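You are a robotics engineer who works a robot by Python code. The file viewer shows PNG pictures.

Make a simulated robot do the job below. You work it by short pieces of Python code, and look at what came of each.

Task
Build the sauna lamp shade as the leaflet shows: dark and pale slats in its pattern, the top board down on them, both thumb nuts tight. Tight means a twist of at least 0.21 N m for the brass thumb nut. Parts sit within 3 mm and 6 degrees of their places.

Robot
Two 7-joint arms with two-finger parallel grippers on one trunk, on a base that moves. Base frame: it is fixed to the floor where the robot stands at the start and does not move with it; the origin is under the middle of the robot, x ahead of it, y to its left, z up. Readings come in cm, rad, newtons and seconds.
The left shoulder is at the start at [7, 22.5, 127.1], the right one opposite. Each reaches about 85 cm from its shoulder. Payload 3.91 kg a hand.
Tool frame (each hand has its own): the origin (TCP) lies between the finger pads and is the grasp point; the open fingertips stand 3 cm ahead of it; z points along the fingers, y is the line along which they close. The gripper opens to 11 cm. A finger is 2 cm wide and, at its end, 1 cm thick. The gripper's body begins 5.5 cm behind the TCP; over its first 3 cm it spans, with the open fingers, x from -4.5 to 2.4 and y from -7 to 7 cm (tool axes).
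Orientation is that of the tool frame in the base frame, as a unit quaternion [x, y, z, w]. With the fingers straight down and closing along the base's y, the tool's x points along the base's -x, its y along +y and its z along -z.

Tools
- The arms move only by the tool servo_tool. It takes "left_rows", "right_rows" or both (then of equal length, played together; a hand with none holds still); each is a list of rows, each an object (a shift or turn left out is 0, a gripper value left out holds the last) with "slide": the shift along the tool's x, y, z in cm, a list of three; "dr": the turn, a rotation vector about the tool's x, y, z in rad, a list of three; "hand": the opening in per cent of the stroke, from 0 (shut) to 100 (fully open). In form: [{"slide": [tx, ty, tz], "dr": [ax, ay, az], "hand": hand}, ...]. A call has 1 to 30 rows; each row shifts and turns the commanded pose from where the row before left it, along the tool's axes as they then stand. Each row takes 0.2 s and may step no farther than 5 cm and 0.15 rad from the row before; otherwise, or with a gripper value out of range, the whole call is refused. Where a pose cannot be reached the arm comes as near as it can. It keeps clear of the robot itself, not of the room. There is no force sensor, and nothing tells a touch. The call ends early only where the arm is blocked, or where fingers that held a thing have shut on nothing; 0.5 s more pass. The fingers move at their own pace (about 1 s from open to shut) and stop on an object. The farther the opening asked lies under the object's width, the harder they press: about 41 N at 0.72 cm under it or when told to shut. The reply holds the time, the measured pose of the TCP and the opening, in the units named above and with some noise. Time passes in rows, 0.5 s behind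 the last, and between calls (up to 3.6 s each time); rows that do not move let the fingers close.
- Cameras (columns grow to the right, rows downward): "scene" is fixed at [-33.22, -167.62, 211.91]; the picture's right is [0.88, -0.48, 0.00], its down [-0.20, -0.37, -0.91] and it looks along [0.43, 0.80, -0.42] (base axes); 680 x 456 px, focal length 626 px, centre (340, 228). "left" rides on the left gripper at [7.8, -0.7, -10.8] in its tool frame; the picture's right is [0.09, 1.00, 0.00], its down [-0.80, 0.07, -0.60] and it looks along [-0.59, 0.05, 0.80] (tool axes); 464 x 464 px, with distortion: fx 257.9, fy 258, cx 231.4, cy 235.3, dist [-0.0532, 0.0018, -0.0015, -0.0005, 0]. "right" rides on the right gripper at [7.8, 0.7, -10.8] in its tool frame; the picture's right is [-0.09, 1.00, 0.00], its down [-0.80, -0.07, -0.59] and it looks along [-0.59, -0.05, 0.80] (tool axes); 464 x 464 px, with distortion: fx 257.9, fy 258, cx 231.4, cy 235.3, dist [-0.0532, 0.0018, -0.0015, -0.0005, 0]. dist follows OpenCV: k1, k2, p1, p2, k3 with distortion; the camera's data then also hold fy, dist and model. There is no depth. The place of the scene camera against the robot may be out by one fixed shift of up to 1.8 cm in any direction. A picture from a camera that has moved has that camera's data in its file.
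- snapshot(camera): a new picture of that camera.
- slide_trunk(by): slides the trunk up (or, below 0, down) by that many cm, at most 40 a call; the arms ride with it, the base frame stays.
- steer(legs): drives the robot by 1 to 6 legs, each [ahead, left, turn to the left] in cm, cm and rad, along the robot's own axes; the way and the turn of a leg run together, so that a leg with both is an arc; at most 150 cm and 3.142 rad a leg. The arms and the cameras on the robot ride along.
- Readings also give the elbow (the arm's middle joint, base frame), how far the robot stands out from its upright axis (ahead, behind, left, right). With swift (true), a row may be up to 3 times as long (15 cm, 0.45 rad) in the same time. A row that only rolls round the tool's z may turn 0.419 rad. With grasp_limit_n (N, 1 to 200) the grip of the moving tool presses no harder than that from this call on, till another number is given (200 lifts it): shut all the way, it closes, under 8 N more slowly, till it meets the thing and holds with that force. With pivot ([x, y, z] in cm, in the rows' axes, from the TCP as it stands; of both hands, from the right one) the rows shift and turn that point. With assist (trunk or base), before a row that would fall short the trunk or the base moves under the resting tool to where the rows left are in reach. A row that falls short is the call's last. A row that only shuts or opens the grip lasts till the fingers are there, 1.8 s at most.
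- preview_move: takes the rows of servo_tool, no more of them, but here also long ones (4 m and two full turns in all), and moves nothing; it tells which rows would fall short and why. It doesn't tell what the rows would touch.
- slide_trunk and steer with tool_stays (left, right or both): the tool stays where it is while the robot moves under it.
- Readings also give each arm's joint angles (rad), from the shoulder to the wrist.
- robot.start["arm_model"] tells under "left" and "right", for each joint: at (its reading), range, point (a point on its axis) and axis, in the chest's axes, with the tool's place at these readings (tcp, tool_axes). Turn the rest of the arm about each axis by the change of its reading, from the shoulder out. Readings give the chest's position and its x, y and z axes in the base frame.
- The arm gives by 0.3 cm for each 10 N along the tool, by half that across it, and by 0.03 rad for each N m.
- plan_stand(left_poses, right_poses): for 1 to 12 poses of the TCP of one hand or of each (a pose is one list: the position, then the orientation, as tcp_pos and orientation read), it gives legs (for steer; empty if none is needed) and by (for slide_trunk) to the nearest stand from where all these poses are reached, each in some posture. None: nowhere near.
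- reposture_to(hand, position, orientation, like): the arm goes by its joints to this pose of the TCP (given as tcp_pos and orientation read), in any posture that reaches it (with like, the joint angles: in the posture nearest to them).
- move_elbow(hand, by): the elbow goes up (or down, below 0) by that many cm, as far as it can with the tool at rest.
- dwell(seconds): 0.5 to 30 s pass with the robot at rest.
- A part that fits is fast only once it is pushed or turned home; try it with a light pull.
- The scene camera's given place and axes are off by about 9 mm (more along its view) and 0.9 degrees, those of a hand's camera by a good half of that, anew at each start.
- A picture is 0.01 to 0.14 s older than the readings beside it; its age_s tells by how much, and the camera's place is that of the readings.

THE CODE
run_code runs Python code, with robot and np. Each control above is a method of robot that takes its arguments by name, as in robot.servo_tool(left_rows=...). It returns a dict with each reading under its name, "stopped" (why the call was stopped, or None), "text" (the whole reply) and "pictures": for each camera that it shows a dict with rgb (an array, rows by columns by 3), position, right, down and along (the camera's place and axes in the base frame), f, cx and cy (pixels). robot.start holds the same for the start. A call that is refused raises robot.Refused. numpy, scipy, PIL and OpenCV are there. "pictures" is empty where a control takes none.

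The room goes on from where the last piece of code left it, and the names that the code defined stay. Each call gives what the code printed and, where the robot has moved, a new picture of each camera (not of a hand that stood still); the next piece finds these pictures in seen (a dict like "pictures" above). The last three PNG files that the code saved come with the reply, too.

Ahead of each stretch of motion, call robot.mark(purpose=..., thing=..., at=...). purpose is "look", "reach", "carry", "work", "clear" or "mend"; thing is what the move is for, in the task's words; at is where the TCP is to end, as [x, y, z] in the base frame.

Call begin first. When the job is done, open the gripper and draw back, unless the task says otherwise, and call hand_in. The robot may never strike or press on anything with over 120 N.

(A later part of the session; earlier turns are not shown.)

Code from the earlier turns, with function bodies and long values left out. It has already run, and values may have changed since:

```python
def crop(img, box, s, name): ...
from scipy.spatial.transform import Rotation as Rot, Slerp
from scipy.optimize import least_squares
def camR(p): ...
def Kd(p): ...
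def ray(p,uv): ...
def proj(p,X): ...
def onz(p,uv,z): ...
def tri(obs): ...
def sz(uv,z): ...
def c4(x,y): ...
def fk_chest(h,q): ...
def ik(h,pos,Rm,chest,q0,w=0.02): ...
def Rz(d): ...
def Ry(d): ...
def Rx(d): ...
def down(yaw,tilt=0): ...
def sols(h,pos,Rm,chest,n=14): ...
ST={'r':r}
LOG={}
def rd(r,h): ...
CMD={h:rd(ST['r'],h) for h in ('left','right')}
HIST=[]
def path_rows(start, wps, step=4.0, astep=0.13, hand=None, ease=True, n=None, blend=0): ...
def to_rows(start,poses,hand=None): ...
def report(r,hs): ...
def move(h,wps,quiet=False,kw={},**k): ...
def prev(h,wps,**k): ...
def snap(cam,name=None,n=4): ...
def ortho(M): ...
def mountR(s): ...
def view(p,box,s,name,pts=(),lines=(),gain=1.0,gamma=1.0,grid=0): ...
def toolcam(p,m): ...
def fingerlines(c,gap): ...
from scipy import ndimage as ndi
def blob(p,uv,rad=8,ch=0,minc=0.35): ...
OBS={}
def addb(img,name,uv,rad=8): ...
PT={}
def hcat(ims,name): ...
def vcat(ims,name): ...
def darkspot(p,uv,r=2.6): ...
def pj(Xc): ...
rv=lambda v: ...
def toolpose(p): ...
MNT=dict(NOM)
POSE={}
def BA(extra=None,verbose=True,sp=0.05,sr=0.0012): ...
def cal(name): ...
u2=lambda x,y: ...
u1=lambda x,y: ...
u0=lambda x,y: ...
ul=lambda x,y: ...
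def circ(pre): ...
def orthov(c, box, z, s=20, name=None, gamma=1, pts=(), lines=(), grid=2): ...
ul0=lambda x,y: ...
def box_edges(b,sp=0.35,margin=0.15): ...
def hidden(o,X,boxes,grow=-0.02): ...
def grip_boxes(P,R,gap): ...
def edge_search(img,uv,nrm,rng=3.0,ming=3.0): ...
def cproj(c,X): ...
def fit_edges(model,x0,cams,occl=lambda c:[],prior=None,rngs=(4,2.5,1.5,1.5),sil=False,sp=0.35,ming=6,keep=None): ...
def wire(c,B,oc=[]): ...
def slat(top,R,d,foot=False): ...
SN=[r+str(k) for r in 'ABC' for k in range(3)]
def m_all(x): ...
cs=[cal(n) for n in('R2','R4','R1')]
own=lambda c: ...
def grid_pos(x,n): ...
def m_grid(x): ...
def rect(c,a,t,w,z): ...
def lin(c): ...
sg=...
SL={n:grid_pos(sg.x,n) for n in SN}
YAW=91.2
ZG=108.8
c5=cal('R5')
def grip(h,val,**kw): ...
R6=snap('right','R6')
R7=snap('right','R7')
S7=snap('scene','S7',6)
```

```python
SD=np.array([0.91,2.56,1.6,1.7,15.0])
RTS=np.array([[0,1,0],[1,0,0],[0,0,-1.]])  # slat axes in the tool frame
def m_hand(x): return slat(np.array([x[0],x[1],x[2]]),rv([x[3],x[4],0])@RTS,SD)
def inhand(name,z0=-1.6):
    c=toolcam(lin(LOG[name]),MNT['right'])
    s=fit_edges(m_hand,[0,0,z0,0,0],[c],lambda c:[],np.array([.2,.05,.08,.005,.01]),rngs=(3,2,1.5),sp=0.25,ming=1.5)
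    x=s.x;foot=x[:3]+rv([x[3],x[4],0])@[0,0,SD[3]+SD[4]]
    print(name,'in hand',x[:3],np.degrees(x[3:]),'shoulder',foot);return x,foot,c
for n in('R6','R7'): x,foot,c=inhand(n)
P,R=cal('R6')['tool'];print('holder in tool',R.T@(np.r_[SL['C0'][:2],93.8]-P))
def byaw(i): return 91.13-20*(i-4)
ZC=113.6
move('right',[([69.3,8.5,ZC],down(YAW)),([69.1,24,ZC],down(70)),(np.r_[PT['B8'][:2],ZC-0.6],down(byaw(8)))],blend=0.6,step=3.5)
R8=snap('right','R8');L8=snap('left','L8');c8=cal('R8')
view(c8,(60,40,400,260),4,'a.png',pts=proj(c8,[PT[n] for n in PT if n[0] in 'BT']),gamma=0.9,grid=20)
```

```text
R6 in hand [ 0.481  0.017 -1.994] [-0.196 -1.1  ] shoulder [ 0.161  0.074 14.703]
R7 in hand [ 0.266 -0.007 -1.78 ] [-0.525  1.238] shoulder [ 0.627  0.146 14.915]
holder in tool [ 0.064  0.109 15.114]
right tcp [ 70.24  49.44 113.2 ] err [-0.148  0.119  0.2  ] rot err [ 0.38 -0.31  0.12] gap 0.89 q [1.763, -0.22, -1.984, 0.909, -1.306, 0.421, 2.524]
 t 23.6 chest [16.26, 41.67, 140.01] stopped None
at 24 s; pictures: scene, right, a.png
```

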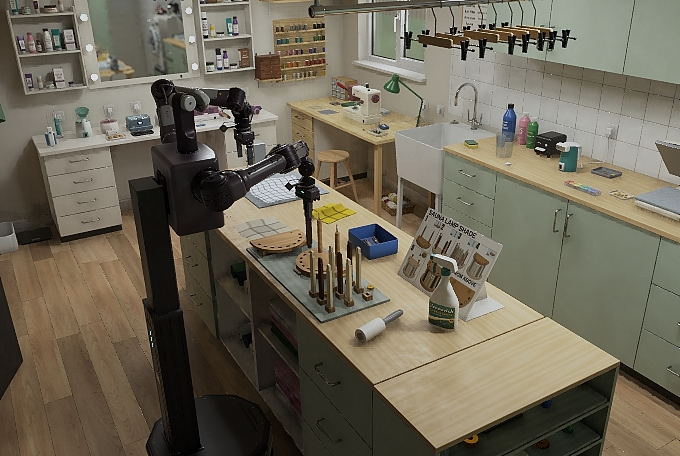

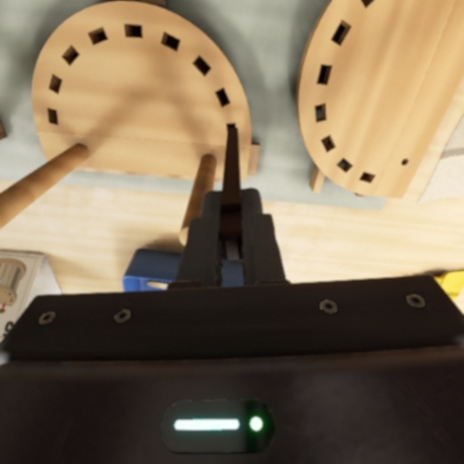

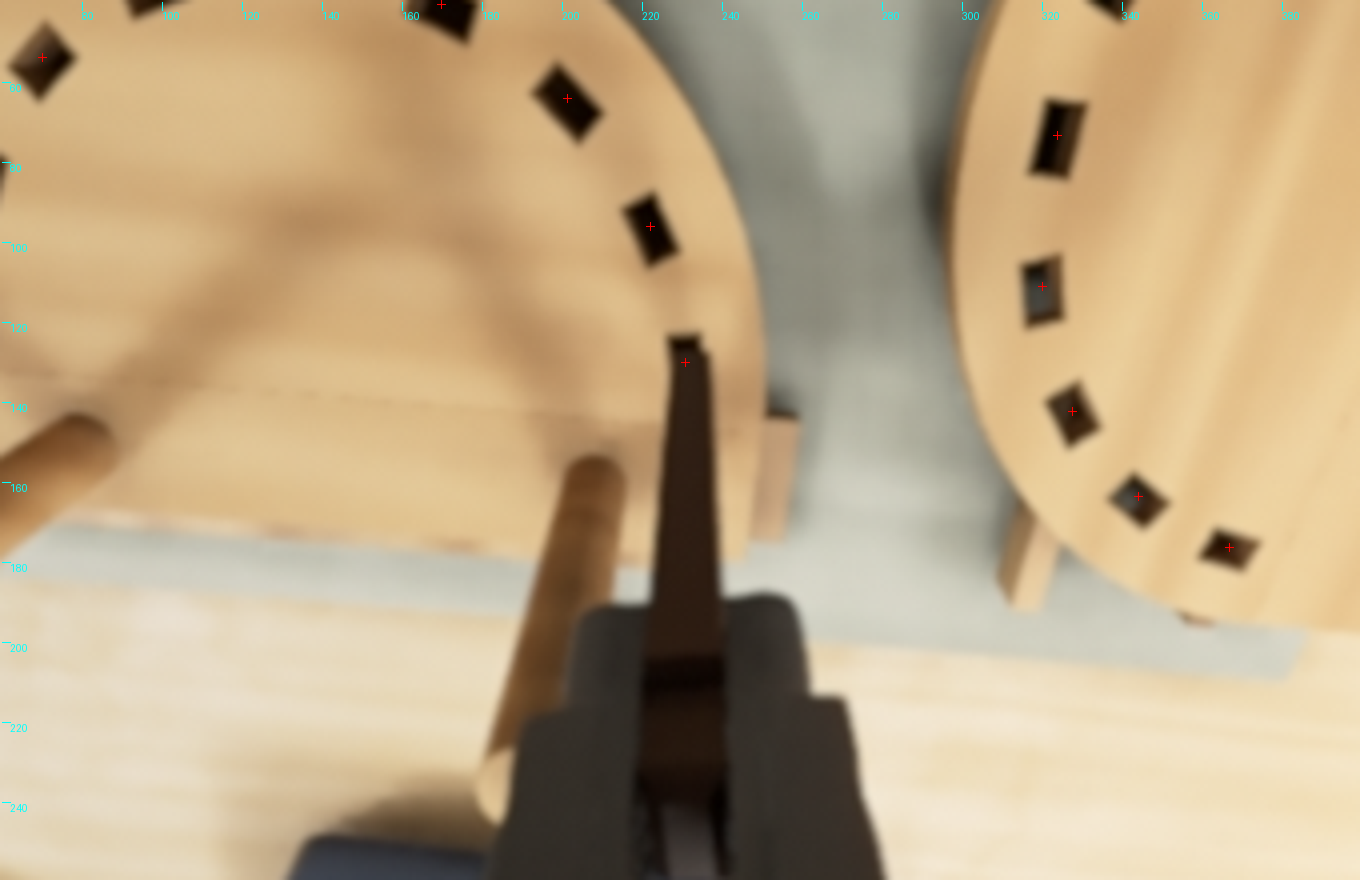

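```python
def addall(img,names,rad=13):
    c=cal(img)
    for n in names:
        uv=cproj(c,PT[n])[0];d=np.linalg.norm(PT[n]-c['position'])
        b=blob(LOG[img],uv,int((1.3 if n[:2]!='TH' else 0.6)*258/((PT[n]-c['position'])@c['along'])+3))
        if b is not None and np.linalg.norm(b[0]-uv)<3: OBS[(img,n)]=b[0]
        else: print('skip',n)
addall('R8',['B%d'%i for i in range(8)]+['T%d'%i for i in range(6)]+['TH0'])
OBS[('R7','N1')]=darkspot(R7,(199.6,175),2.0);OBS[('R6','N1')]=darkspot(R6,(194,190.7),2.2)
s=BA();BC=circ('B');TC=circ('T')
def prof_edge(pr,lo,hi,sign=0):
    g=ndi.gaussian_filter1d(pr,0.8,axis=0,order=1);g=np.linalg.norm(g,axis=1) if sign==0 else sign*g.sum(1)
    j=lo+g[lo:hi+1].argmax();return j+0.5*(g[j-1]-g[j+1])/(g[j-1]-2*g[j]+g[j+1]),g[j]
def footpx(name):
    a=lin(LOG[name])['rgb'];out=[]
    v,gv=prof_edge(a[:,230:236].mean(1),124,133)
    for r0,r1,hw in((131,141,4.6),(150,160,6),(172,184,7.6)):
        m=a[r0:r1].mean(0);cc=232.5-(r0-131)*0.035
        l,gl=prof_edge(m,int(cc-hw-2),int(cc-hw+3));r_,gr=prof_edge(m,int(cc+hw-2),int(cc+hw+3));out.append(((l+r_)/2,r_-l))
    print(name,'end row %.2f (g %.1f)'%(v,gv),np.round(out,2).tolist());return v,out[0][0]
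for n in('R5','R6','R7','R8'): footpx(n)
ct=toolcam(R8,MNT['right'])
print(onz(ct,(232.7,127.5),15.1)-[1.28,0,0])
P,R=POSE['R8'];print('mortise in tool',R.T@(PT['B8']-P),'pose',P,np.degrees(Rot.from_matrix(R@down(byaw(8)).T).as_rotvec()))
```

```text
{'L0': 0.32, 'L1': 0.27, 'L2': 0.29, 'L3': 0.27, 'R0': 0.41, 'R1': 0.32, 'R2': 0.31, 'R4': 0.44, 'R6': 0.29, 'R7': 0.38, 'R8': 0.37, 'fright': 0.69, 'sright': 0.24, 'fleft': 0.4, 'sleft': 0.45, 'pm': 1.06, 'pg': 0.54, 'pp': 0.41, 'zB': 0.21, 'zT': 0.23}
right [-0.363 -0.012  0.025] [ 0.453  0.331 -0.215] sd [0.078 0.017 0.206] [0.047 0.089 0.05 ]
left [-0.401 -0.283 -0.007] [-0.077 -0.709  0.477] sd [0.076 0.023 0.206] [0.052 0.089 0.054]
g [ 0.964 11.199  2.54   2.272  2.56  -6.807  4.668 -6.804]
pt sd [0.056 0.035 0.213]
B [72.302 39.518  9.982] [181.136  19.997] z 94.309 res 0.034
T [63.572 67.52   9.97 ] [271.243  19.968] z 95.384 res 0.021
R5 end row 127.61 (g 27.6) [[232.82, 10.74], [233.83, 15.2], [232.82, 17.46]]
R6 end row 127.33 (g 24.2) [[231.65, 10.47], [232.17, 14.92], [231.43, 17.92]]
R7 end row 127.06 (g 5.9) [[232.87, 12.52], [231.95, 14.56], [231.06, 17.19]]
R8 end row 130.96 (g 29.5) [[232.19, 11.64], [231.81, 14.49], [231.23, 17.73]]
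[ 0.045  0.073 15.1  ]
mortise in tool [ 0.071 -0.236 18.885] pose [ 70.326  49.457 113.202] [ 0.337 -0.314  0.177]
at 24 s; pictures: none, as the robot has not moved
```

```python
def locate(img,names,verbose=True):
    p=LOG[img];P0,R0_=toolpose(p);t,Rm=MNT[p['cam']];POSE.pop(img,None);c=cal(img);X=[];U=[];used=[]
    for n in names:
        uv=cproj(c,PT[n])[0];dep=(PT[n]-c['position'])@c['along']
        if dep<5 or not(10<uv[0]<454 and 10<uv[1]<272): continue
        if hidden(c['position'],PT[n][None],OCC(c),0.9)[0]: continue
        b=blob(p,uv,int(1.3*258/dep+3))
        if b is not None and np.linalg.norm(b[0]-uv)<3: X.append(PT[n]);U.append(b[0]);used.append(n)
    if not X: print('no marks');POSE[img]=(P0,R0_);return POSE[img]
    X=np.array(X);U=np.array(U)
    f=lambda x:np.r_[(pj(((X-P0-x[:3])@(rv(x[3:])@R0_)-t)@Rm)-U).ravel()/0.2,x/np.array([.06]*3+[.0012]*3)]
    s=least_squares(f,np.zeros(6),loss='soft_l1',f_scale=2,x_scale=[.05]*3+[.001]*3)
    POSE[img]=(P0+s.x[:3],rv(s.x[3:])@R0_);p['marks']=dict(zip(used,U))
    if verbose: print(img,used,'rms px %.2f'%(0.2*np.sqrt(np.mean(s.fun[:-6]**2))),'shift',s.x[:3])
    return POSE[img]
PLACED=[];STOCK=[n for n in SN if n!='C0']
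ZB=94.31
def posts(): return [np.r_[BC[:2],0]+Rz(np.degrees(BC[3])-180)@[1.98,s*7.47,0] for s in(-1,1)]
def OCC(c):
    B=grip_boxes(*c['tool'],c['gap'])
    if c['cam']=='right' and c['gap']<1.2: P,R=c['tool'];B.append((P+R@[0,0,8],R,np.array([1.3,.46,9.6])))
    for i in PLACED: B+=slat(np.r_[PT['B%d'%i][:2],ZB+16.7],Rz(byaw(i)+90),SD)
    for n in STOCK: B+=slat(SL[n],Rz(1.2),SD)
    for q in posts(): B.append((q+[0,0,102],np.eye(3),np.array([.8,.8,7.5])))
    return B
MARKS=lambda:['B%d'%i for i in range(9) if i not in PLACED]+['T%d'%i for i in range(9)]
HOLD=dict(top=np.array([0.1,0.0,0]),foot=np.array([0.05,0.09,15.1]))
def slat_target(i,h):
    # tool pose with the slat upright and its shoulder h above mortise i
    a=HOLD['foot']-HOLD['top'];a/=np.linalg.norm(a)
    R=down(byaw(i))@rv(np.cross(a,[0,0,1]))
    return np.r_[PT['B%d'%i][:2],ZB+h]-R@HOLD['foot'],R
def check(i,name):
    snap('right',name);P,R=locate(name,MARKS());a=HOLD['foot']-HOLD['top'];a/=np.linalg.norm(a)
    tip=P+R@(HOLD['foot']+2.3*a);e=tip-np.r_[PT['B%d'%i][:2],ZB]
    e=np.r_[(down(byaw(i)).T@e)[:2],e[2]]
    print('tip off (along, across, height)',e,'lean deg',np.degrees((down(byaw(i)).T@R@a)[:2]),'yaw err %.2f'%np.degrees(Rot.from_matrix(R@down(byaw(i)).T).as_rotvec()[2]));return e
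CMD['right']=POSE['R8']
move('right',[slat_target(8,2.65)],n=2)
check(8,'R9');L9=snap('left','L9',8)
hcat([view(cal('R9'),(200,90,270,170),10,None,gamma=.6),view(cal('L9'),(70,140,130,210),12,None,gamma=.8)],'a.png')
```

```text
right tcp [ 70.64  49.24 111.96] err [ 0.135 -0.102 -0.1  ] rot err [-0.11  0.06  0.12] gap 0.89 q [1.738, -0.248, -2.012, 0.859, -1.307, 0.433, 2.503]
 t 24.6 chest [16.25, 41.38, 140.09] stopped None
R9 ['B0', 'B1', 'B2', 'B3', 'B4', 'B5', 'B6', 'B7', 'T0', 'T1', 'T2', 'T3', 'T4', 'T5'] rms px 0.11 shift [-0.067 -0.041  0.06 ]
tip off (along, across, height) [ 0.007 -0.094  0.354] lean deg [ 0.112 -0.039] yaw err 0.17
at 25 s; pictures: scene, right, a.png
```

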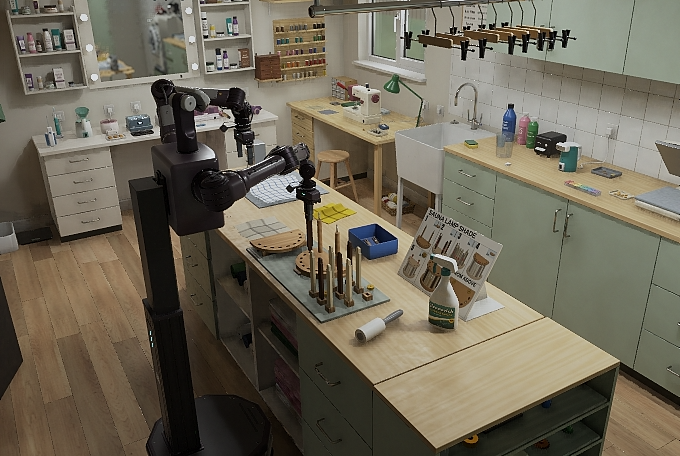

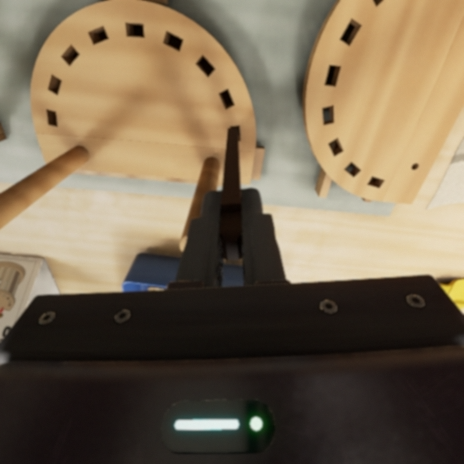

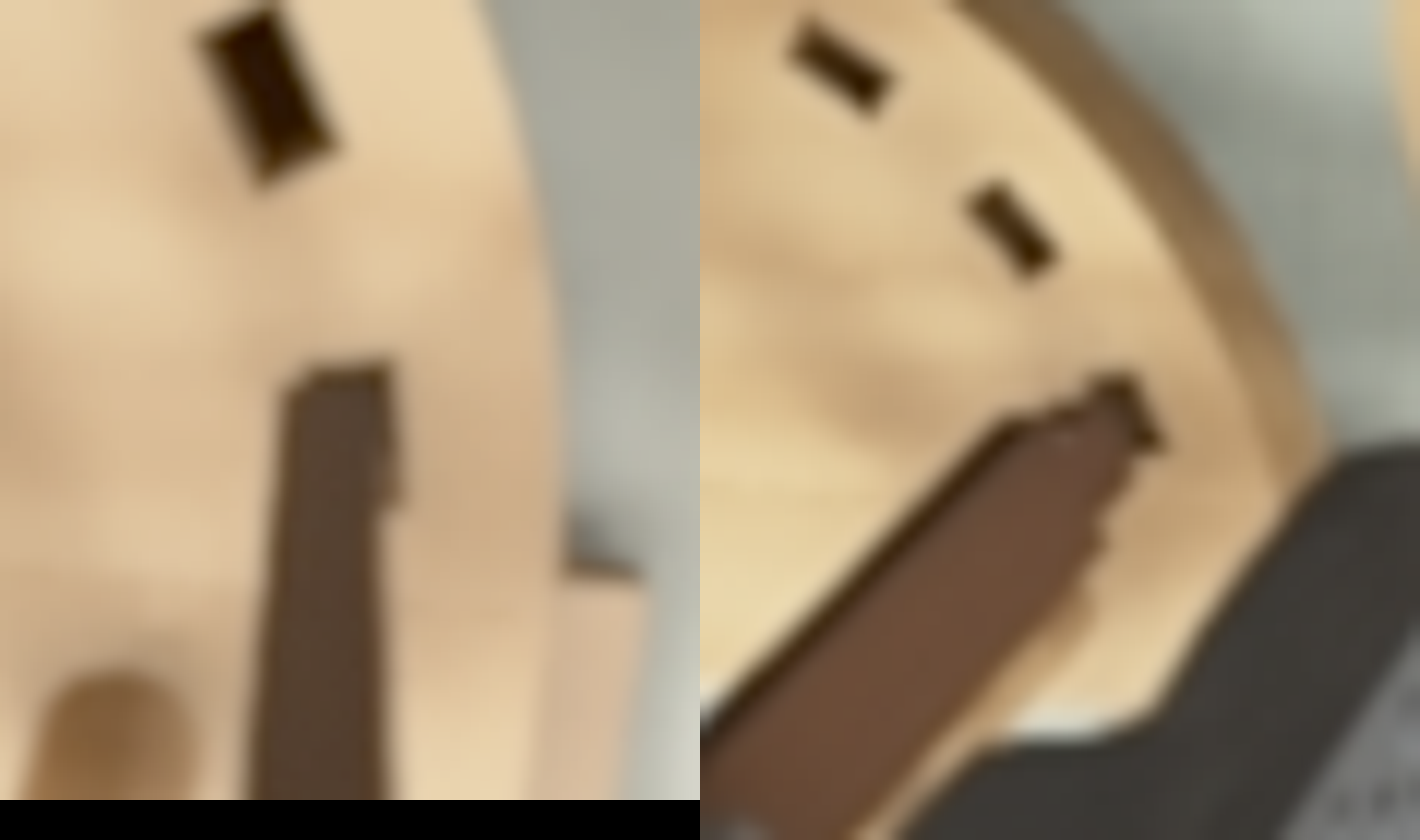

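```python
def play(h,poses,hand=None,quiet=False,**kw):
    r=robot.servo_tool(**{h+'_rows':to_rows(CMD[h],poses,hand)},**kw)
    CMD[h]=poses[-1];ST['r']=r;HIST.append((h,CMD[h],{a:b for a,b in r.items() if a!='pictures'}))
    if not quiet or r['stopped']: report(r,[h])
    if r['stopped']: print(r['text']);CMD[h]=rd(r,h)
    return r
CMD['right']=(POSE['R9'][0]+down(byaw(8))@[0,0.02,0],POSE['R9'][1])
play('right',[slat_target(8,h) for h in(2.5,2.1,1.6,0.9,0.3,0.0)])
check(8,'R10');L10=snap('left','L10',8);footpx('R10')
hcat([view(cal('R10'),(200,90,270,270),5,None,gamma=.6),view(cal('R9'),(200,90,270,270),5,None,gamma=.6),view(cal('L10'),(70,140,130,210),12,None,gamma=.8)],'a.png')
```

```text
right tcp [ 70.56  49.37 109.45] err [0.055 0.028 0.04 ] rot err [ 0.12  0.08 -0.35] gap 0.89 q [1.686, -0.248, -2.023, 0.848, -1.274, 0.396, 2.513]
 t 26.8 chest [16.21, 41.58, 140.02] stopped None
R10 ['B0', 'B1', 'B2', 'B3', 'B4', 'B5', 'B6', 'B7', 'T0', 'T1', 'T2', 'T3', 'T4', 'T5'] rms px 0.14 shift [-0.038 -0.099  0.009]
tip off (along, across, height) [ 0.07   0.028 -2.198] lean deg [0.048 0.223] yaw err -0.26
R10 end row 127.17 (g 26.2) [[232.51, 12.02], [231.95, 14.5], [231.23, 17.91]]
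at 27 s; pictures: scene, right, a.png
```

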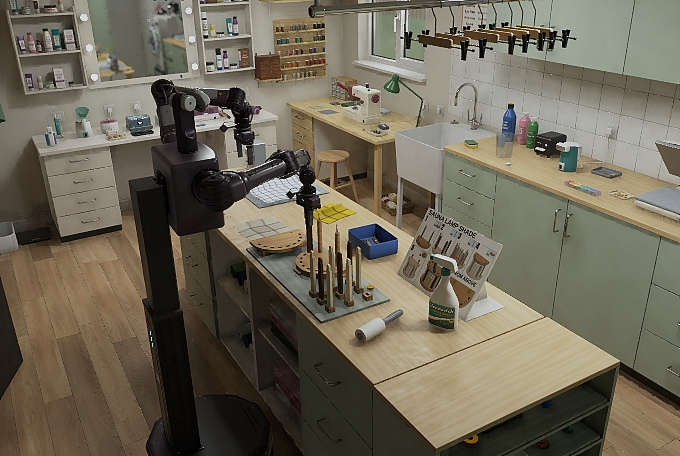

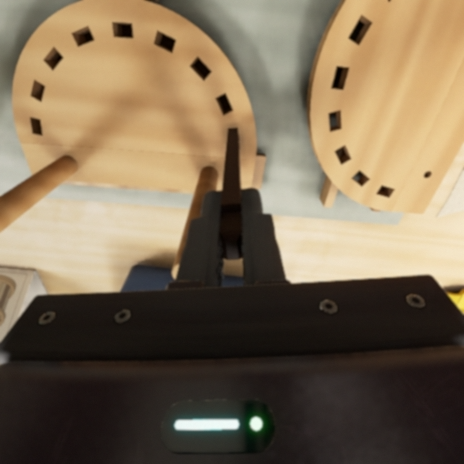

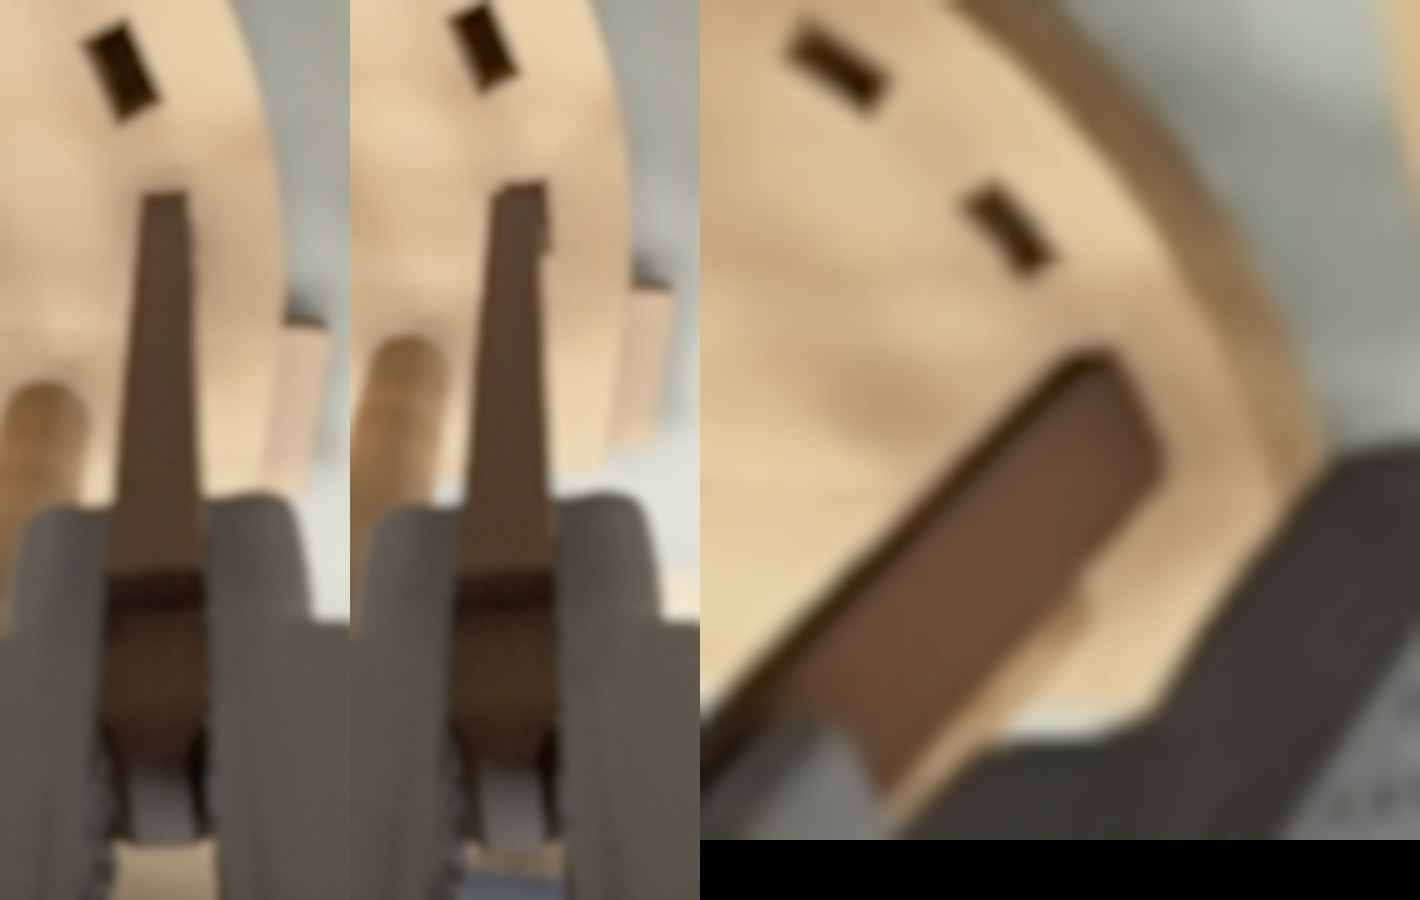

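```python
robot.mark(purpose='work',thing='dark slat',at=[70.5,49.3,109.0])
play('right',[slat_target(8,h) for h in(-0.35,-0.6)])
check(8,'R11');footpx('R11')
def toprow(name):
    a=LOG[name]['rgb'];return [round(float(prof_edge(a[:,227:237].mean(1),*r)[0]),2) for r in((252,266),(197,207))]
print([toprow(n) for n in('R7','R9','R10','R11')])
```

```text
right tcp [ 70.53  49.33 109.43] err [ 0.025 -0.012  0.62 ] rot err [ 0.25 -0.02 -0.35] gap 0.89 q [1.682, -0.251, -2.025, 0.838, -1.272, 0.398, 2.506]
 t 27.4 chest [15.99, 41.46, 140.28] stopped None
R11 ['B0', 'B1', 'B2', 'B3', 'B4', 'B5', 'B6', 'B7', 'T0', 'T1', 'T2', 'T3', 'T4', 'T5'] rms px 0.14 shift [-0.035 -0.099  0.009]
tip off (along, across, height) [ 0.071 -0.    -2.216] lean deg [-0.047  0.237] yaw err -0.21
R11 end row 127.14 (g 25.4) [[232.77, 12.19], [232.11, 14.5], [231.4, 18.02]]
[[259.07, 202.56], [264.22, 203.46], [259.18, 203.51], [259.18, 203.23]]
at 27 s; pictures: scene
```

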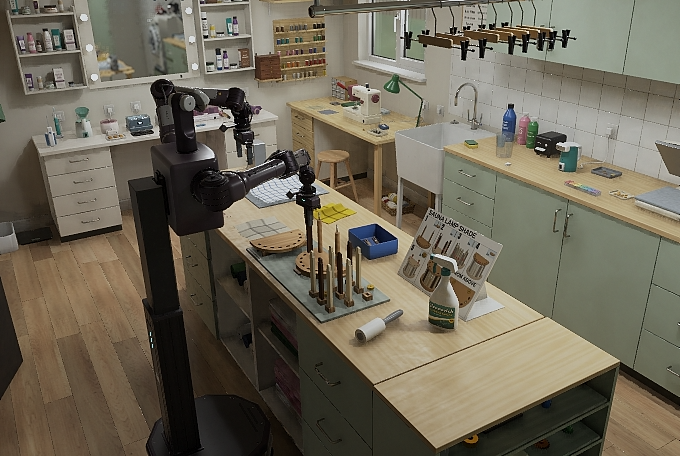

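```python
play('right',[slat_target(8,h) for h in(0.0,0.4)])
check(8,'R12');footpx('R12');print(toprow('R12'))
```

```text
right tcp [ 70.47  49.1  109.77] err [-0.035 -0.242 -0.04 ] rot err [ 0.13 -0.03 -0.35] gap 0.89 q [1.693, -0.243, -2.014, 0.855, -1.283, 0.393, 2.51]
 t 28.3 chest [16.25, 41.42, 140.06] stopped None
R12 ['B0', 'B1', 'B2', 'B3', 'B4', 'B5', 'B6', 'B7', 'T0', 'T1', 'T2', 'T3', 'T4', 'T5'] rms px 0.23 shift [-0.044 -0.034  0.018]
tip off (along, across, height) [ 0.043 -0.07  -1.833] lean deg [-0.045  0.11 ] yaw err -0.25
R12 end row 127.23 (g 29.7) [[232.86, 12.19], [232.24, 14.44], [231.51, 18.1]]
[259.17, 203.5]
at 28 s; pictures: scene, right
```

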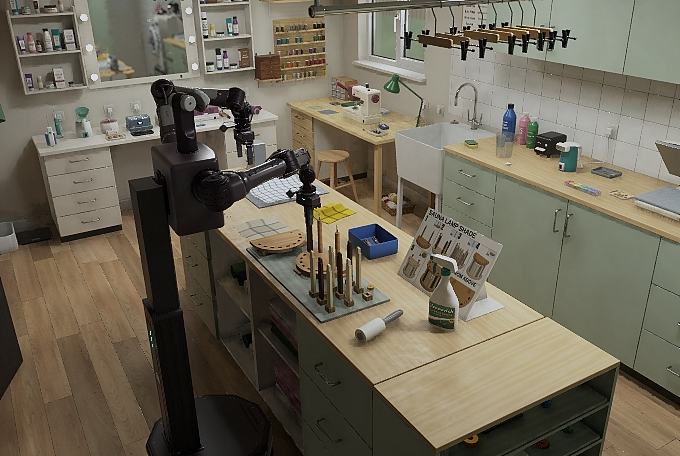

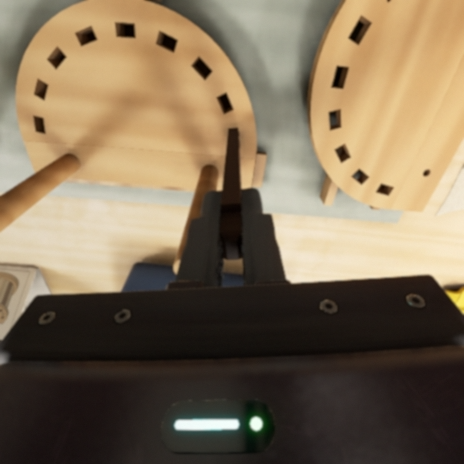

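```python
for n in('R9','R10','R11','R12'):
    c=cal(n);print(n,{k:np.round(v-cproj(c,PT[k])[0],2).tolist() for k,v in LOG[n]['marks'].items()})
L12=snap('left','L12',8)
for n in('L9','L10','L12'):
    locate(n,['T%d'%i for i in range(9)]);c=cal(n)
    print([np.round(blob(LOG[n],cproj(c,PT['B%d'%i])[0],8)[0]-cproj(c,PT['B%d'%i])[0],2).tolist() for i in range(8)])
hcat([view(cal(n),(190,100,290,210),5,None,gamma=.8) for n in('R10','R11','R12')],'a.png')
```

```text
R9 {'B0': [-0.09, -0.13], 'B1': [-0.05, 0.04], 'B2': [0.01, 0.08], 'B3': [0.1, 0.08], 'B4': [0.03, -0.03], 'B5': [0.11, -0.26], 'B6': [0.08, -0.05], 'B7': [-0.09, 0.12], 'T0': [-0.02, -0.13], 'T1': [0.1, 0.15], 'T2': [0.07, 0.05], 'T3': [-0.02, -0.04], 'T4': [-0.04, -0.12], 'T5': [-0.14, 0.26]}
R10 {'B0': [-0.26, -0.11], 'B1': [-0.13, 0.1], 'B2': [0.05, 0.19], 'B3': [0.11, 0.18], 'B4': [0.07, -0.03], 'B5': [0.09, -0.3], 'B6': [0.08, -0.06], 'B7': [-0.08, 0.11], 'T0': [0.03, -0.16], 'T1': [0.12, 0.02], 'T2': [0.11, -0.01], 'T3': [-0.02, -0.0], 'T4': [-0.01, -0.22], 'T5': [-0.13, 0.31]}
R11 {'B0': [-0.19, -0.13], 'B1': [-0.11, 0.07], 'B2': [0.05, 0.18], 'B3': [0.12, 0.19], 'B4': [0.1, -0.03], 'B5': [0.05, -0.32], 'B6': [0.02, -0.07], 'B7': [-0.1, 0.07], 'T0': [0.04, -0.14], 'T1': [0.17, 0.09], 'T2': [0.1, -0.0], 'T3': [0.04, 0.02], 'T4': [-0.03, -0.23], 'T5': [-0.18, 0.33]}
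R12 {'B0': [-0.24, -0.43], 'B1': [-0.18, -0.19], 'B2': [0.06, 0.05], 'B3': [0.2, 0.12], 'B4': [0.09, 0.14], 'B5': [0.02, 0.01], 'B6': [-0.23, 0.26], 'B7': [-0.51, 0.3], 'T0': [-0.03, -0.33], 'T1': [0.2, -0.1], 'T2': [0.15, -0.1], 'T3': [0.11, -0.11], 'T4': [0.15, -0.19], 'T5': [0.0, 0.55]}
L9 ['T0', 'T1', 'T4', 'T5', 'T6', 'T7', 'T8'] rms px 0.06 shift [-0.053 -0.016 -0.011]
[[0.05, -0.08], [0.06, 0.02], [0.05, 0.05], [-0.03, -0.05], [0.05, 0.01], [0.21, 0.17], [-0.05, 0.01], [-0.18, 0.1]]
L10 ['T0', 'T1', 'T4', 'T5', 'T6', 'T7', 'T8'] rms px 0.07 shift [-0.063 -0.014 -0.003]
[[-0.01, -0.05], [0.07, 0.01], [-0.03, 0.03], [-0.03, -0.11], [-0.09, -0.01], [-0.09, 0.07], [-0.06, 0.02], [-0.18, 0.17]]
L12 ['T0', 'T1', 'T4', 'T5', 'T6', 'T7', 'T8'] rms px 0.07 shift [-0.046 -0.003  0.007]
[[-0.4, -0.12], [-0.33, -0.08], [-0.37, 0.06], [-0.38, -0.07], [-0.28, 0.03], [-0.21, 0.23], [-0.38, 0.14], [-0.52, 0.22]]
at 28 s; pictures: a.png
```

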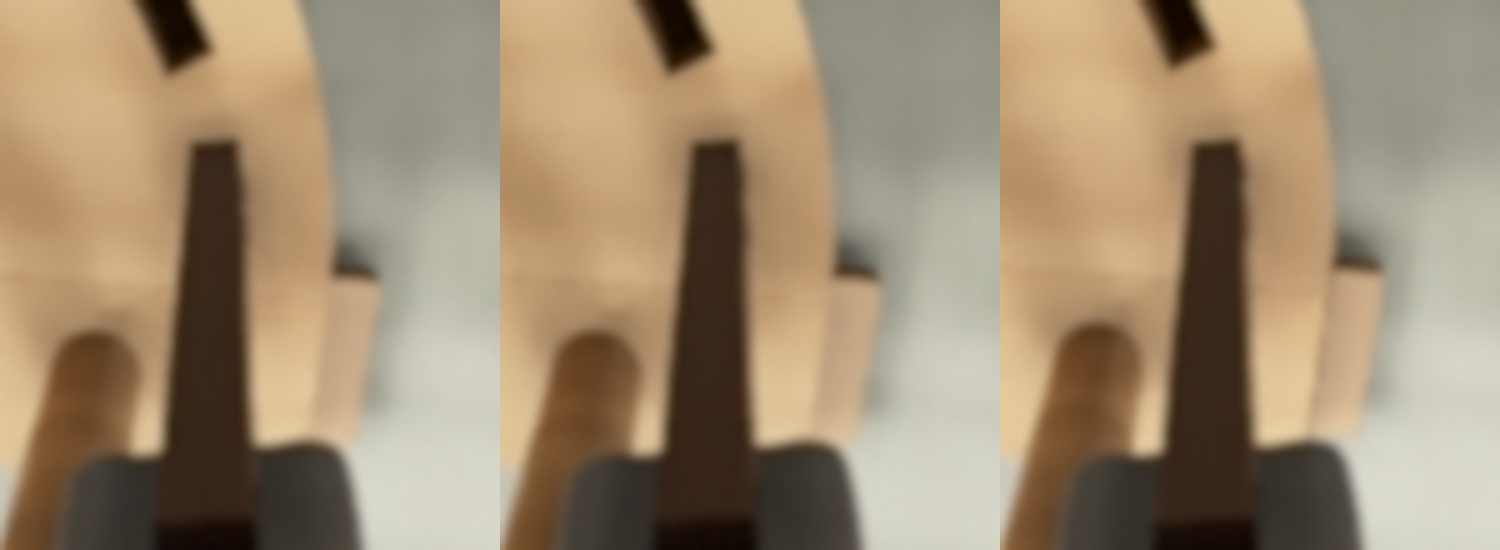

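```python
play('right',[slat_target(8,h) for h in(0.0,-0.5,-1.0,-1.2)])
check(8,'R13');footpx('R13');print(toprow('R13'))
S13=snap('scene','S13',10);L13=snap('left','L13',8);locate('L13',['T%d'%i for i in range(9)]+['B%d'%i for i in range(8)])
c=cal('L13')
hcat([view(S13,(295,205,335,270),14,None,gamma=.7),view(c,(70,140,130,210),13,None,gamma=.8,lines=wire(c,slat(np.r_[PT['B8'][:2],ZB+16.7],Rz(byaw(8)+90),SD)))],'a.png')
```

```text
right tcp [ 70.53  49.29 109.38] err [ 0.025 -0.052  1.17 ] rot err [ 0.13 -0.03 -0.46] gap 0.89 q [1.674, -0.267, -2.033, 0.803, -1.279, 0.405, 2.489]
 t 29.4 chest [15.73, 41.44, 140.17] stopped None
R13 ['B0', 'B1', 'B2', 'B3', 'B4', 'B5', 'B6', 'B7', 'T0', 'T1', 'T2', 'T3', 'T4', 'T5'] rms px 0.24 shift [-0.066 -0.001  0.081]
tip off (along, across, height) [ 0.015 -0.068 -2.298] lean deg [-0.012  0.041] yaw err -0.35
R13 end row 126.82 (g 28.0) [[232.78, 12.18], [232.2, 14.62], [231.44, 18.16]]
[259.31, 203.48]
L13 ['T0', 'T1', 'T4', 'T5', 'T6', 'T7', 'T8', 'B0', 'B1', 'B2', 'B3', 'B4', 'B5', 'B6', 'B7'] rms px 0.12 shift [-0.028 -0.04  -0.002]
at 29 s; pictures: scene, right, a.png
```

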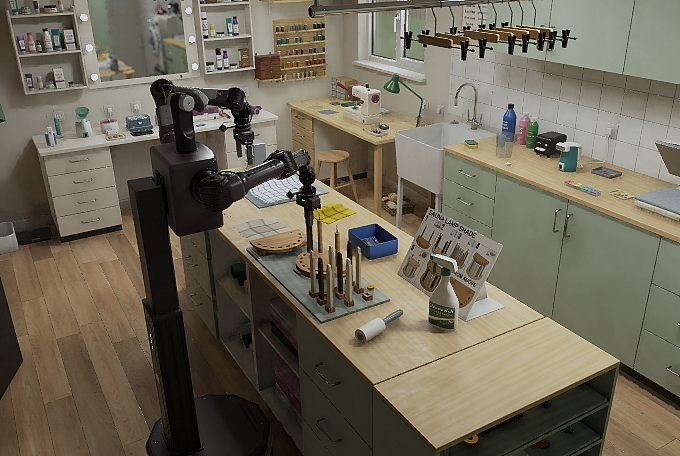

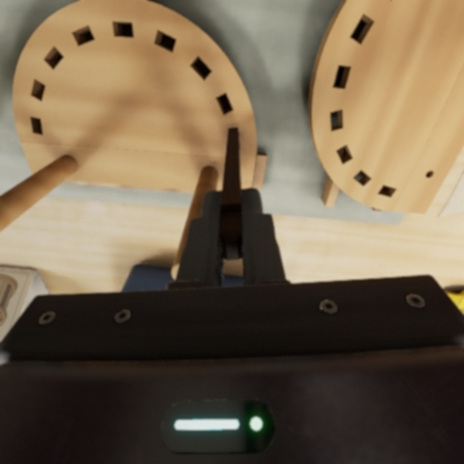

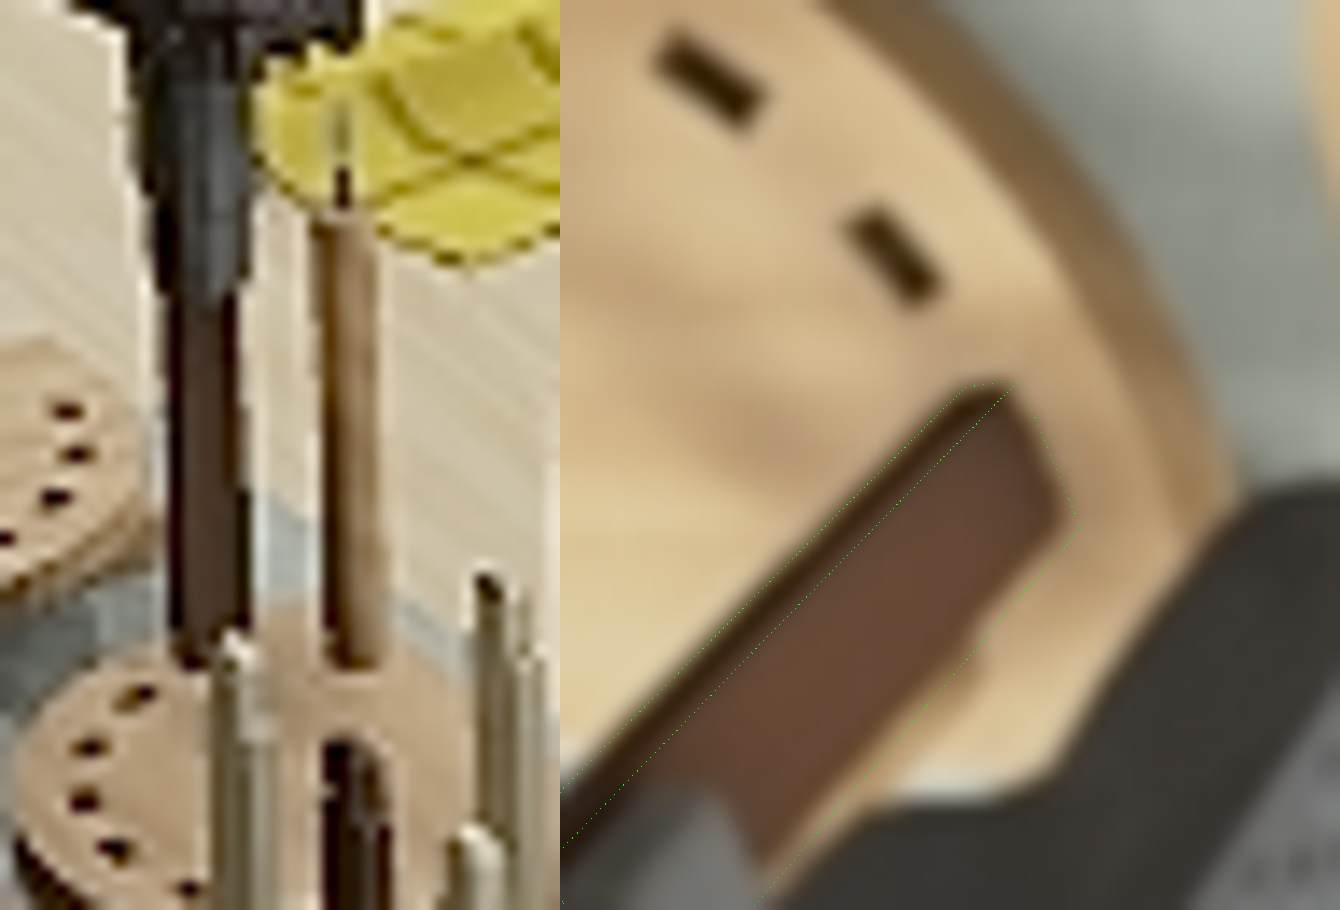

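```python
play('right',[slat_target(8,h) for h in(-0.5,0.0,0.35)])
check(8,'R14');footpx('R14');print(toprow('R14'))
for n in('R10','R11','R12','R13','R14'):
    P,R=locate(n,['B%d'%i for i in range(8)]);print(R.T@(PT['B8']-P))
```

```text
right tcp [ 70.61  49.14 109.8 ] err [ 0.105 -0.202  0.04 ] rot err [ 0.14 -0.14 -0.23] gap 0.89 q [1.709, -0.246, -2.044, 0.869, -1.258, 0.419, 2.532]
 t 30.5 chest [16.24, 41.67, 140.09] stopped None
R14 ['B0', 'B1', 'B2', 'B3', 'B4', 'B5', 'B6', 'B7', 'T0', 'T1', 'T2', 'T3', 'T4', 'T5'] rms px 0.22 shift [ 0.003  0.035 -0.016]
tip off (along, across, height) [ 0.009 -0.062 -1.884] lean deg [-0.158  0.038] yaw err -0.23
R14 end row 126.75 (g 28.4) [[232.78, 12.3], [232.11, 14.46], [231.4, 18.06]]
[259.32, 203.45]
R10 ['B0', 'B1', 'B2', 'B3', 'B4', 'B5', 'B6', 'B7'] rms px 0.14 shift [-0.047 -0.091 -0.01 ]
[-0.023  0.072 15.177]
R11 ['B0', 'B1', 'B2', 'B3', 'B4', 'B5', 'B6', 'B7'] rms px 0.14 shift [-0.043 -0.095  0.008]
[-0.025  0.098 15.177]
R12 ['B0', 'B1', 'B2', 'B3', 'B4', 'B5', 'B6', 'B7'] rms px 0.13 shift [-0.066  0.004  0.046]
[-0.015  0.133 15.589]
R13 ['B0', 'B1', 'B2', 'B3', 'B4', 'B5', 'B6', 'B7'] rms px 0.16 shift [-0.087  0.034  0.115]
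[ 0.018  0.126 15.13 ]
R14 ['B0', 'B1', 'B2', 'B3', 'B4', 'B5', 'B6', 'B7'] rms px 0.13 shift [-0.016  0.072  0.029]
[ 0.019  0.118 15.556]
at 30 s; pictures: scene, right
```

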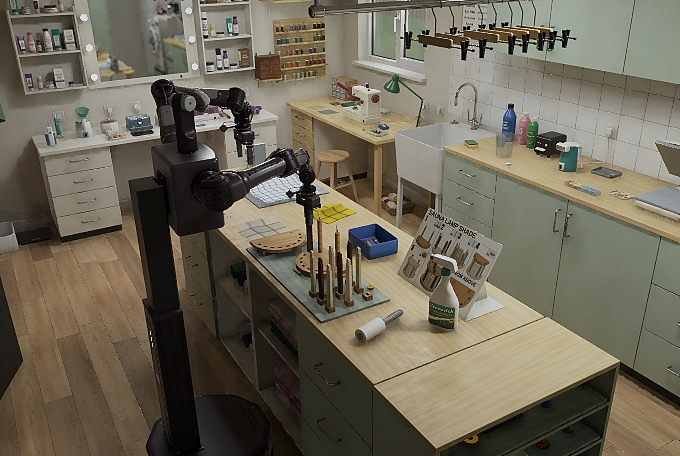

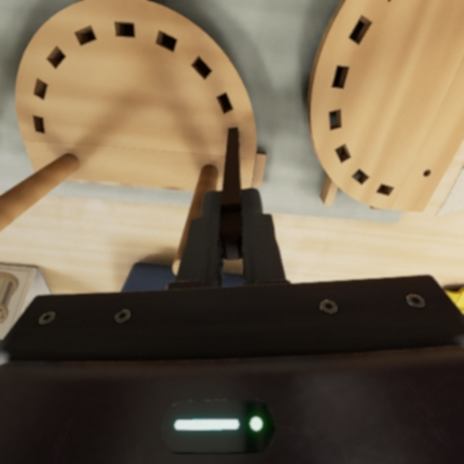

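```python
play('right',[slat_target(8,h) for h in(0.05,-0.15)])
def comp(a,b): return a[0]+a[1]@b[0],a[1]@b[1]
def inv(a): return -a[1].T@a[0],a[1].T
syn={3:POSE['R4'],7:POSE['R8'],8:(POSE['R9'][0]+down(byaw(8))@[0,0.02,0],POSE['R9'][1])}
I=HIST[0][1]
for k in range(len(HIST)):
    if k: I=comp(I,comp(inv(syn.get(k,HIST[k-1][1])),HIST[k][1]))
    p,R=rd(HIST[k][2],'right');print(k,I[0],p-I[0],np.degrees(Rot.from_matrix(R@I[1].T).as_rotvec()).round(2),HIST[k][2]['chest position'])
```

```text
right tcp [ 70.38  49.12 109.38] err [-0.125 -0.222  0.12 ] rot err [ 0.14 -0.14 -0.35] gap 0.89 q [1.7, -0.25, -2.047, 0.864, -1.253, 0.415, 2.531]
 t 31.0 chest [16.22, 41.69, 140.11] stopped None
0 [ 60.  28. 126.] [-0.06 -0.26  0.28] [ 0.23  0.   -0.11] [16.1, 41.34, 140.0]
1 [ 80.   4. 122.] [-0.16 -0.06  0.05] [ 0.34 -0.1   0.17] [16.2, 41.05, 140.05]
2 [ 73.3   7.1 117.5] [-0.22 -0.16  0.04] [ 0.24 -0.08 -0.29] [16.2, 41.29, 140.12]
3 [ 73.563   7.04  108.734] [-0.063 -0.08   0.066] [-0.05 -0.14  0.09] [16.25, 41.29, 140.08]
4 [ 73.563   7.04  108.734] [-0.053 -0.1    0.126] [-0.14 -0.06  0.09] [16.23, 41.29, 140.09]
5 [ 73.561   7.048 113.234] [-0.131 -0.038 -0.054] [ 0.03 -0.06  0.17] [16.26, 41.3, 140.08]
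6 [ 70.48   49.363 112.854] [-0.24   0.077  0.346] [ 0.48 -0.28 -0.05] [16.26, 41.67, 140.01]
7 [ 70.653  49.239 111.712] [-0.013  0.001  0.248] [ 0.34 -0.22  0.13] [16.25, 41.38, 140.09]
8 [ 70.606  49.277 109.059] [-0.046  0.093  0.391] [ 0.5  -0.1  -0.17] [16.21, 41.58, 140.02]
9 [ 70.604  49.273 108.459] [-0.074  0.057  0.971] [ 0.63 -0.21 -0.17] [15.99, 41.46, 140.28]
10 [ 70.607  49.28  109.459] [-0.137 -0.18   0.311] [ 0.52 -0.22 -0.17] [16.25, 41.42, 140.06]
11 [ 70.602  49.269 107.859] [-0.072  0.021  1.521] [ 0.52 -0.22 -0.28] [15.73, 41.44, 140.17]
12 [ 70.607  49.279 109.409] [ 0.003 -0.139  0.391] [ 0.53 -0.33 -0.05] [16.24, 41.67, 140.09]
13 [ 70.606  49.276 108.909] [-0.226 -0.156  0.471] [ 0.53 -0.33 -0.17] [16.22, 41.69, 140.11]
at 31 s; pictures: scene, right
```

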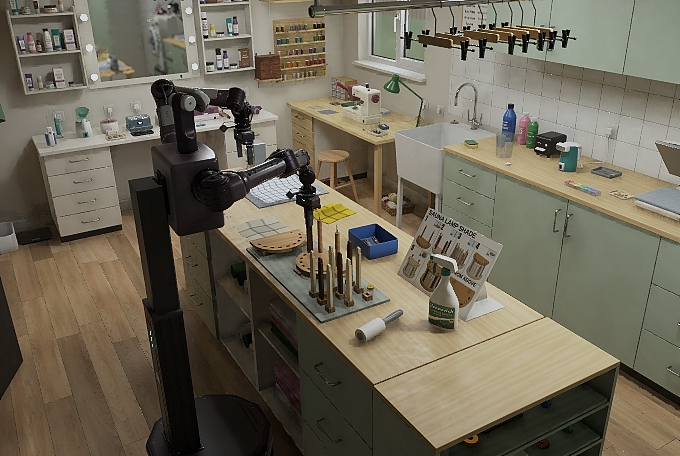

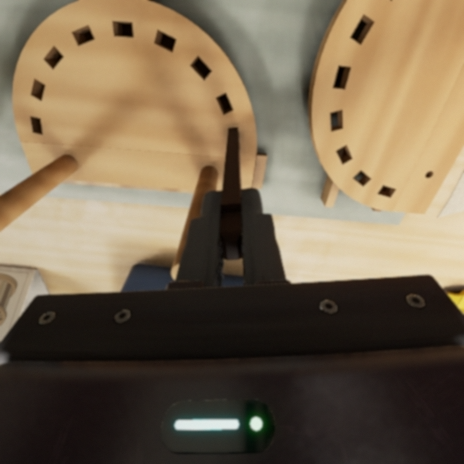

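```python
I=HIST[0][1];pairs=[]
for k in range(len(HIST)):
    if k: I=comp(I,comp(inv(syn.get(k,HIST[k-1][1])),HIST[k][1]))
    if k in(0,1,2,3,4,5,6,7): pairs.append((I,rd(HIST[k][2],'right')))
cc=np.array([70,25,112.])
f=lambda x:np.concatenate([np.r_[(rv(x[3:])@(a[0]-cc)+cc+x[:3]-b[0])/0.08,Rot.from_matrix(rv(x[3:])@a[1]@b[1].T).as_rotvec()/0.004] for a,b in pairs])
x=least_squares(f,np.zeros(6)).x;print(x[:3],np.degrees(x[3:]))
INT={'right':(rv(x[3:])@(I[0]-cc)+cc+x[:3],rv(x[3:])@I[1]),'left':CMD['left']}
def play(h,poses,hand=None,quiet=False,**kw):
    rows=to_rows(CMD[h],poses,hand if not isinstance(hand,dict) else None)
    if isinstance(hand,dict):
        for k,v in hand.items(): rows[k]['hand']=float(v)
    r=robot.servo_tool(**{h+'_rows':rows},**kw)
    INT[h]=comp(INT[h],comp(inv(CMD[h]),poses[-1]))
    CMD[h]=poses[-1];ST['r']=r;HIST.append((h,CMD[h],{a:b for a,b in r.items() if a!='pictures'},INT[h]))
    if not quiet or r['stopped']: report(r,[h])
    if r['stopped']: print(r['text']);CMD[h]=INT[h]=rd(r,h);raise RuntimeError('stopped')
    return r
def way(h,wps,start=None,**k): return path_rows(start or CMD[h],wps,**k)[1]
def move(h,wps,hand=None,quiet=False,kw={},**k): return play(h,way(h,wps,**k),hand,quiet,**kw)
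def release(i):
    robot.mark(purpose='clear',thing='slat',at=[float(v) for v in CMD['right'][0]])
    grip('right',26);PLACED.append(i)
def reach(n,kind,zup=117.0):
    g=np.r_[SL[n][:2],ZG];robot.mark(purpose='reach',thing=kind+' slat',at=[float(v) for v in g])
    p,R=CMD['right'];CMD['right']=INT['right']
    move('right',[(np.r_[p[:2],zup-1.5],R),(np.r_[p[:2]*0.95+g[:2]*0.05,zup+0.5],R),(np.r_[g[:2]*0.97+p[:2]*0.03,zup-0.5],down(YAW)),(np.r_[g[:2],114.5],down(YAW)),(g,down(YAW))],blend=0.4,step=3.6)
    snap('right','G'+n);c=cal('G'+n);P,R=c['tool'];print('slat top in tool',R.T@(SL[n]-P))
    return view(c,(170,100,300,280),4,None,lines=wire(c,slat(SL[n],Rz(1.2),SD)),gamma=.8)
release(8)
snap('right','R15')
im=reach('B1','dark')
hcat([view(cal('R15'),(170,100,300,280),4,None,gamma=.6),im],'a.png')
```

```text
[-0.115 -0.063  0.16 ] [ 0.279 -0.089  0.022]
right tcp [ 70.36  49.22 109.23] err [-0.145 -0.122 -0.03 ] rot err [-0.22  0.05 -0.35] gap 2.82 q [1.696, -0.253, -2.053, 0.857, -1.257, 0.419, 2.529]
 t 32.0 chest [16.25, 41.65, 140.1] stopped None
right tcp [ 65.01  13.12 109.06] err [-0.133 -0.092  0.26 ] rot err [-0.    0.16 -0.07] gap 2.82 q [1.918, 0.841, -2.217, 1.702, -1.164, 0.178, 0.803]
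 t 35.8 chest [16.11, 41.17, 140.12] stopped None
slat top in tool [-0.122 -0.144 -1.444]
at 36 s; pictures: scene, right, a.png
```

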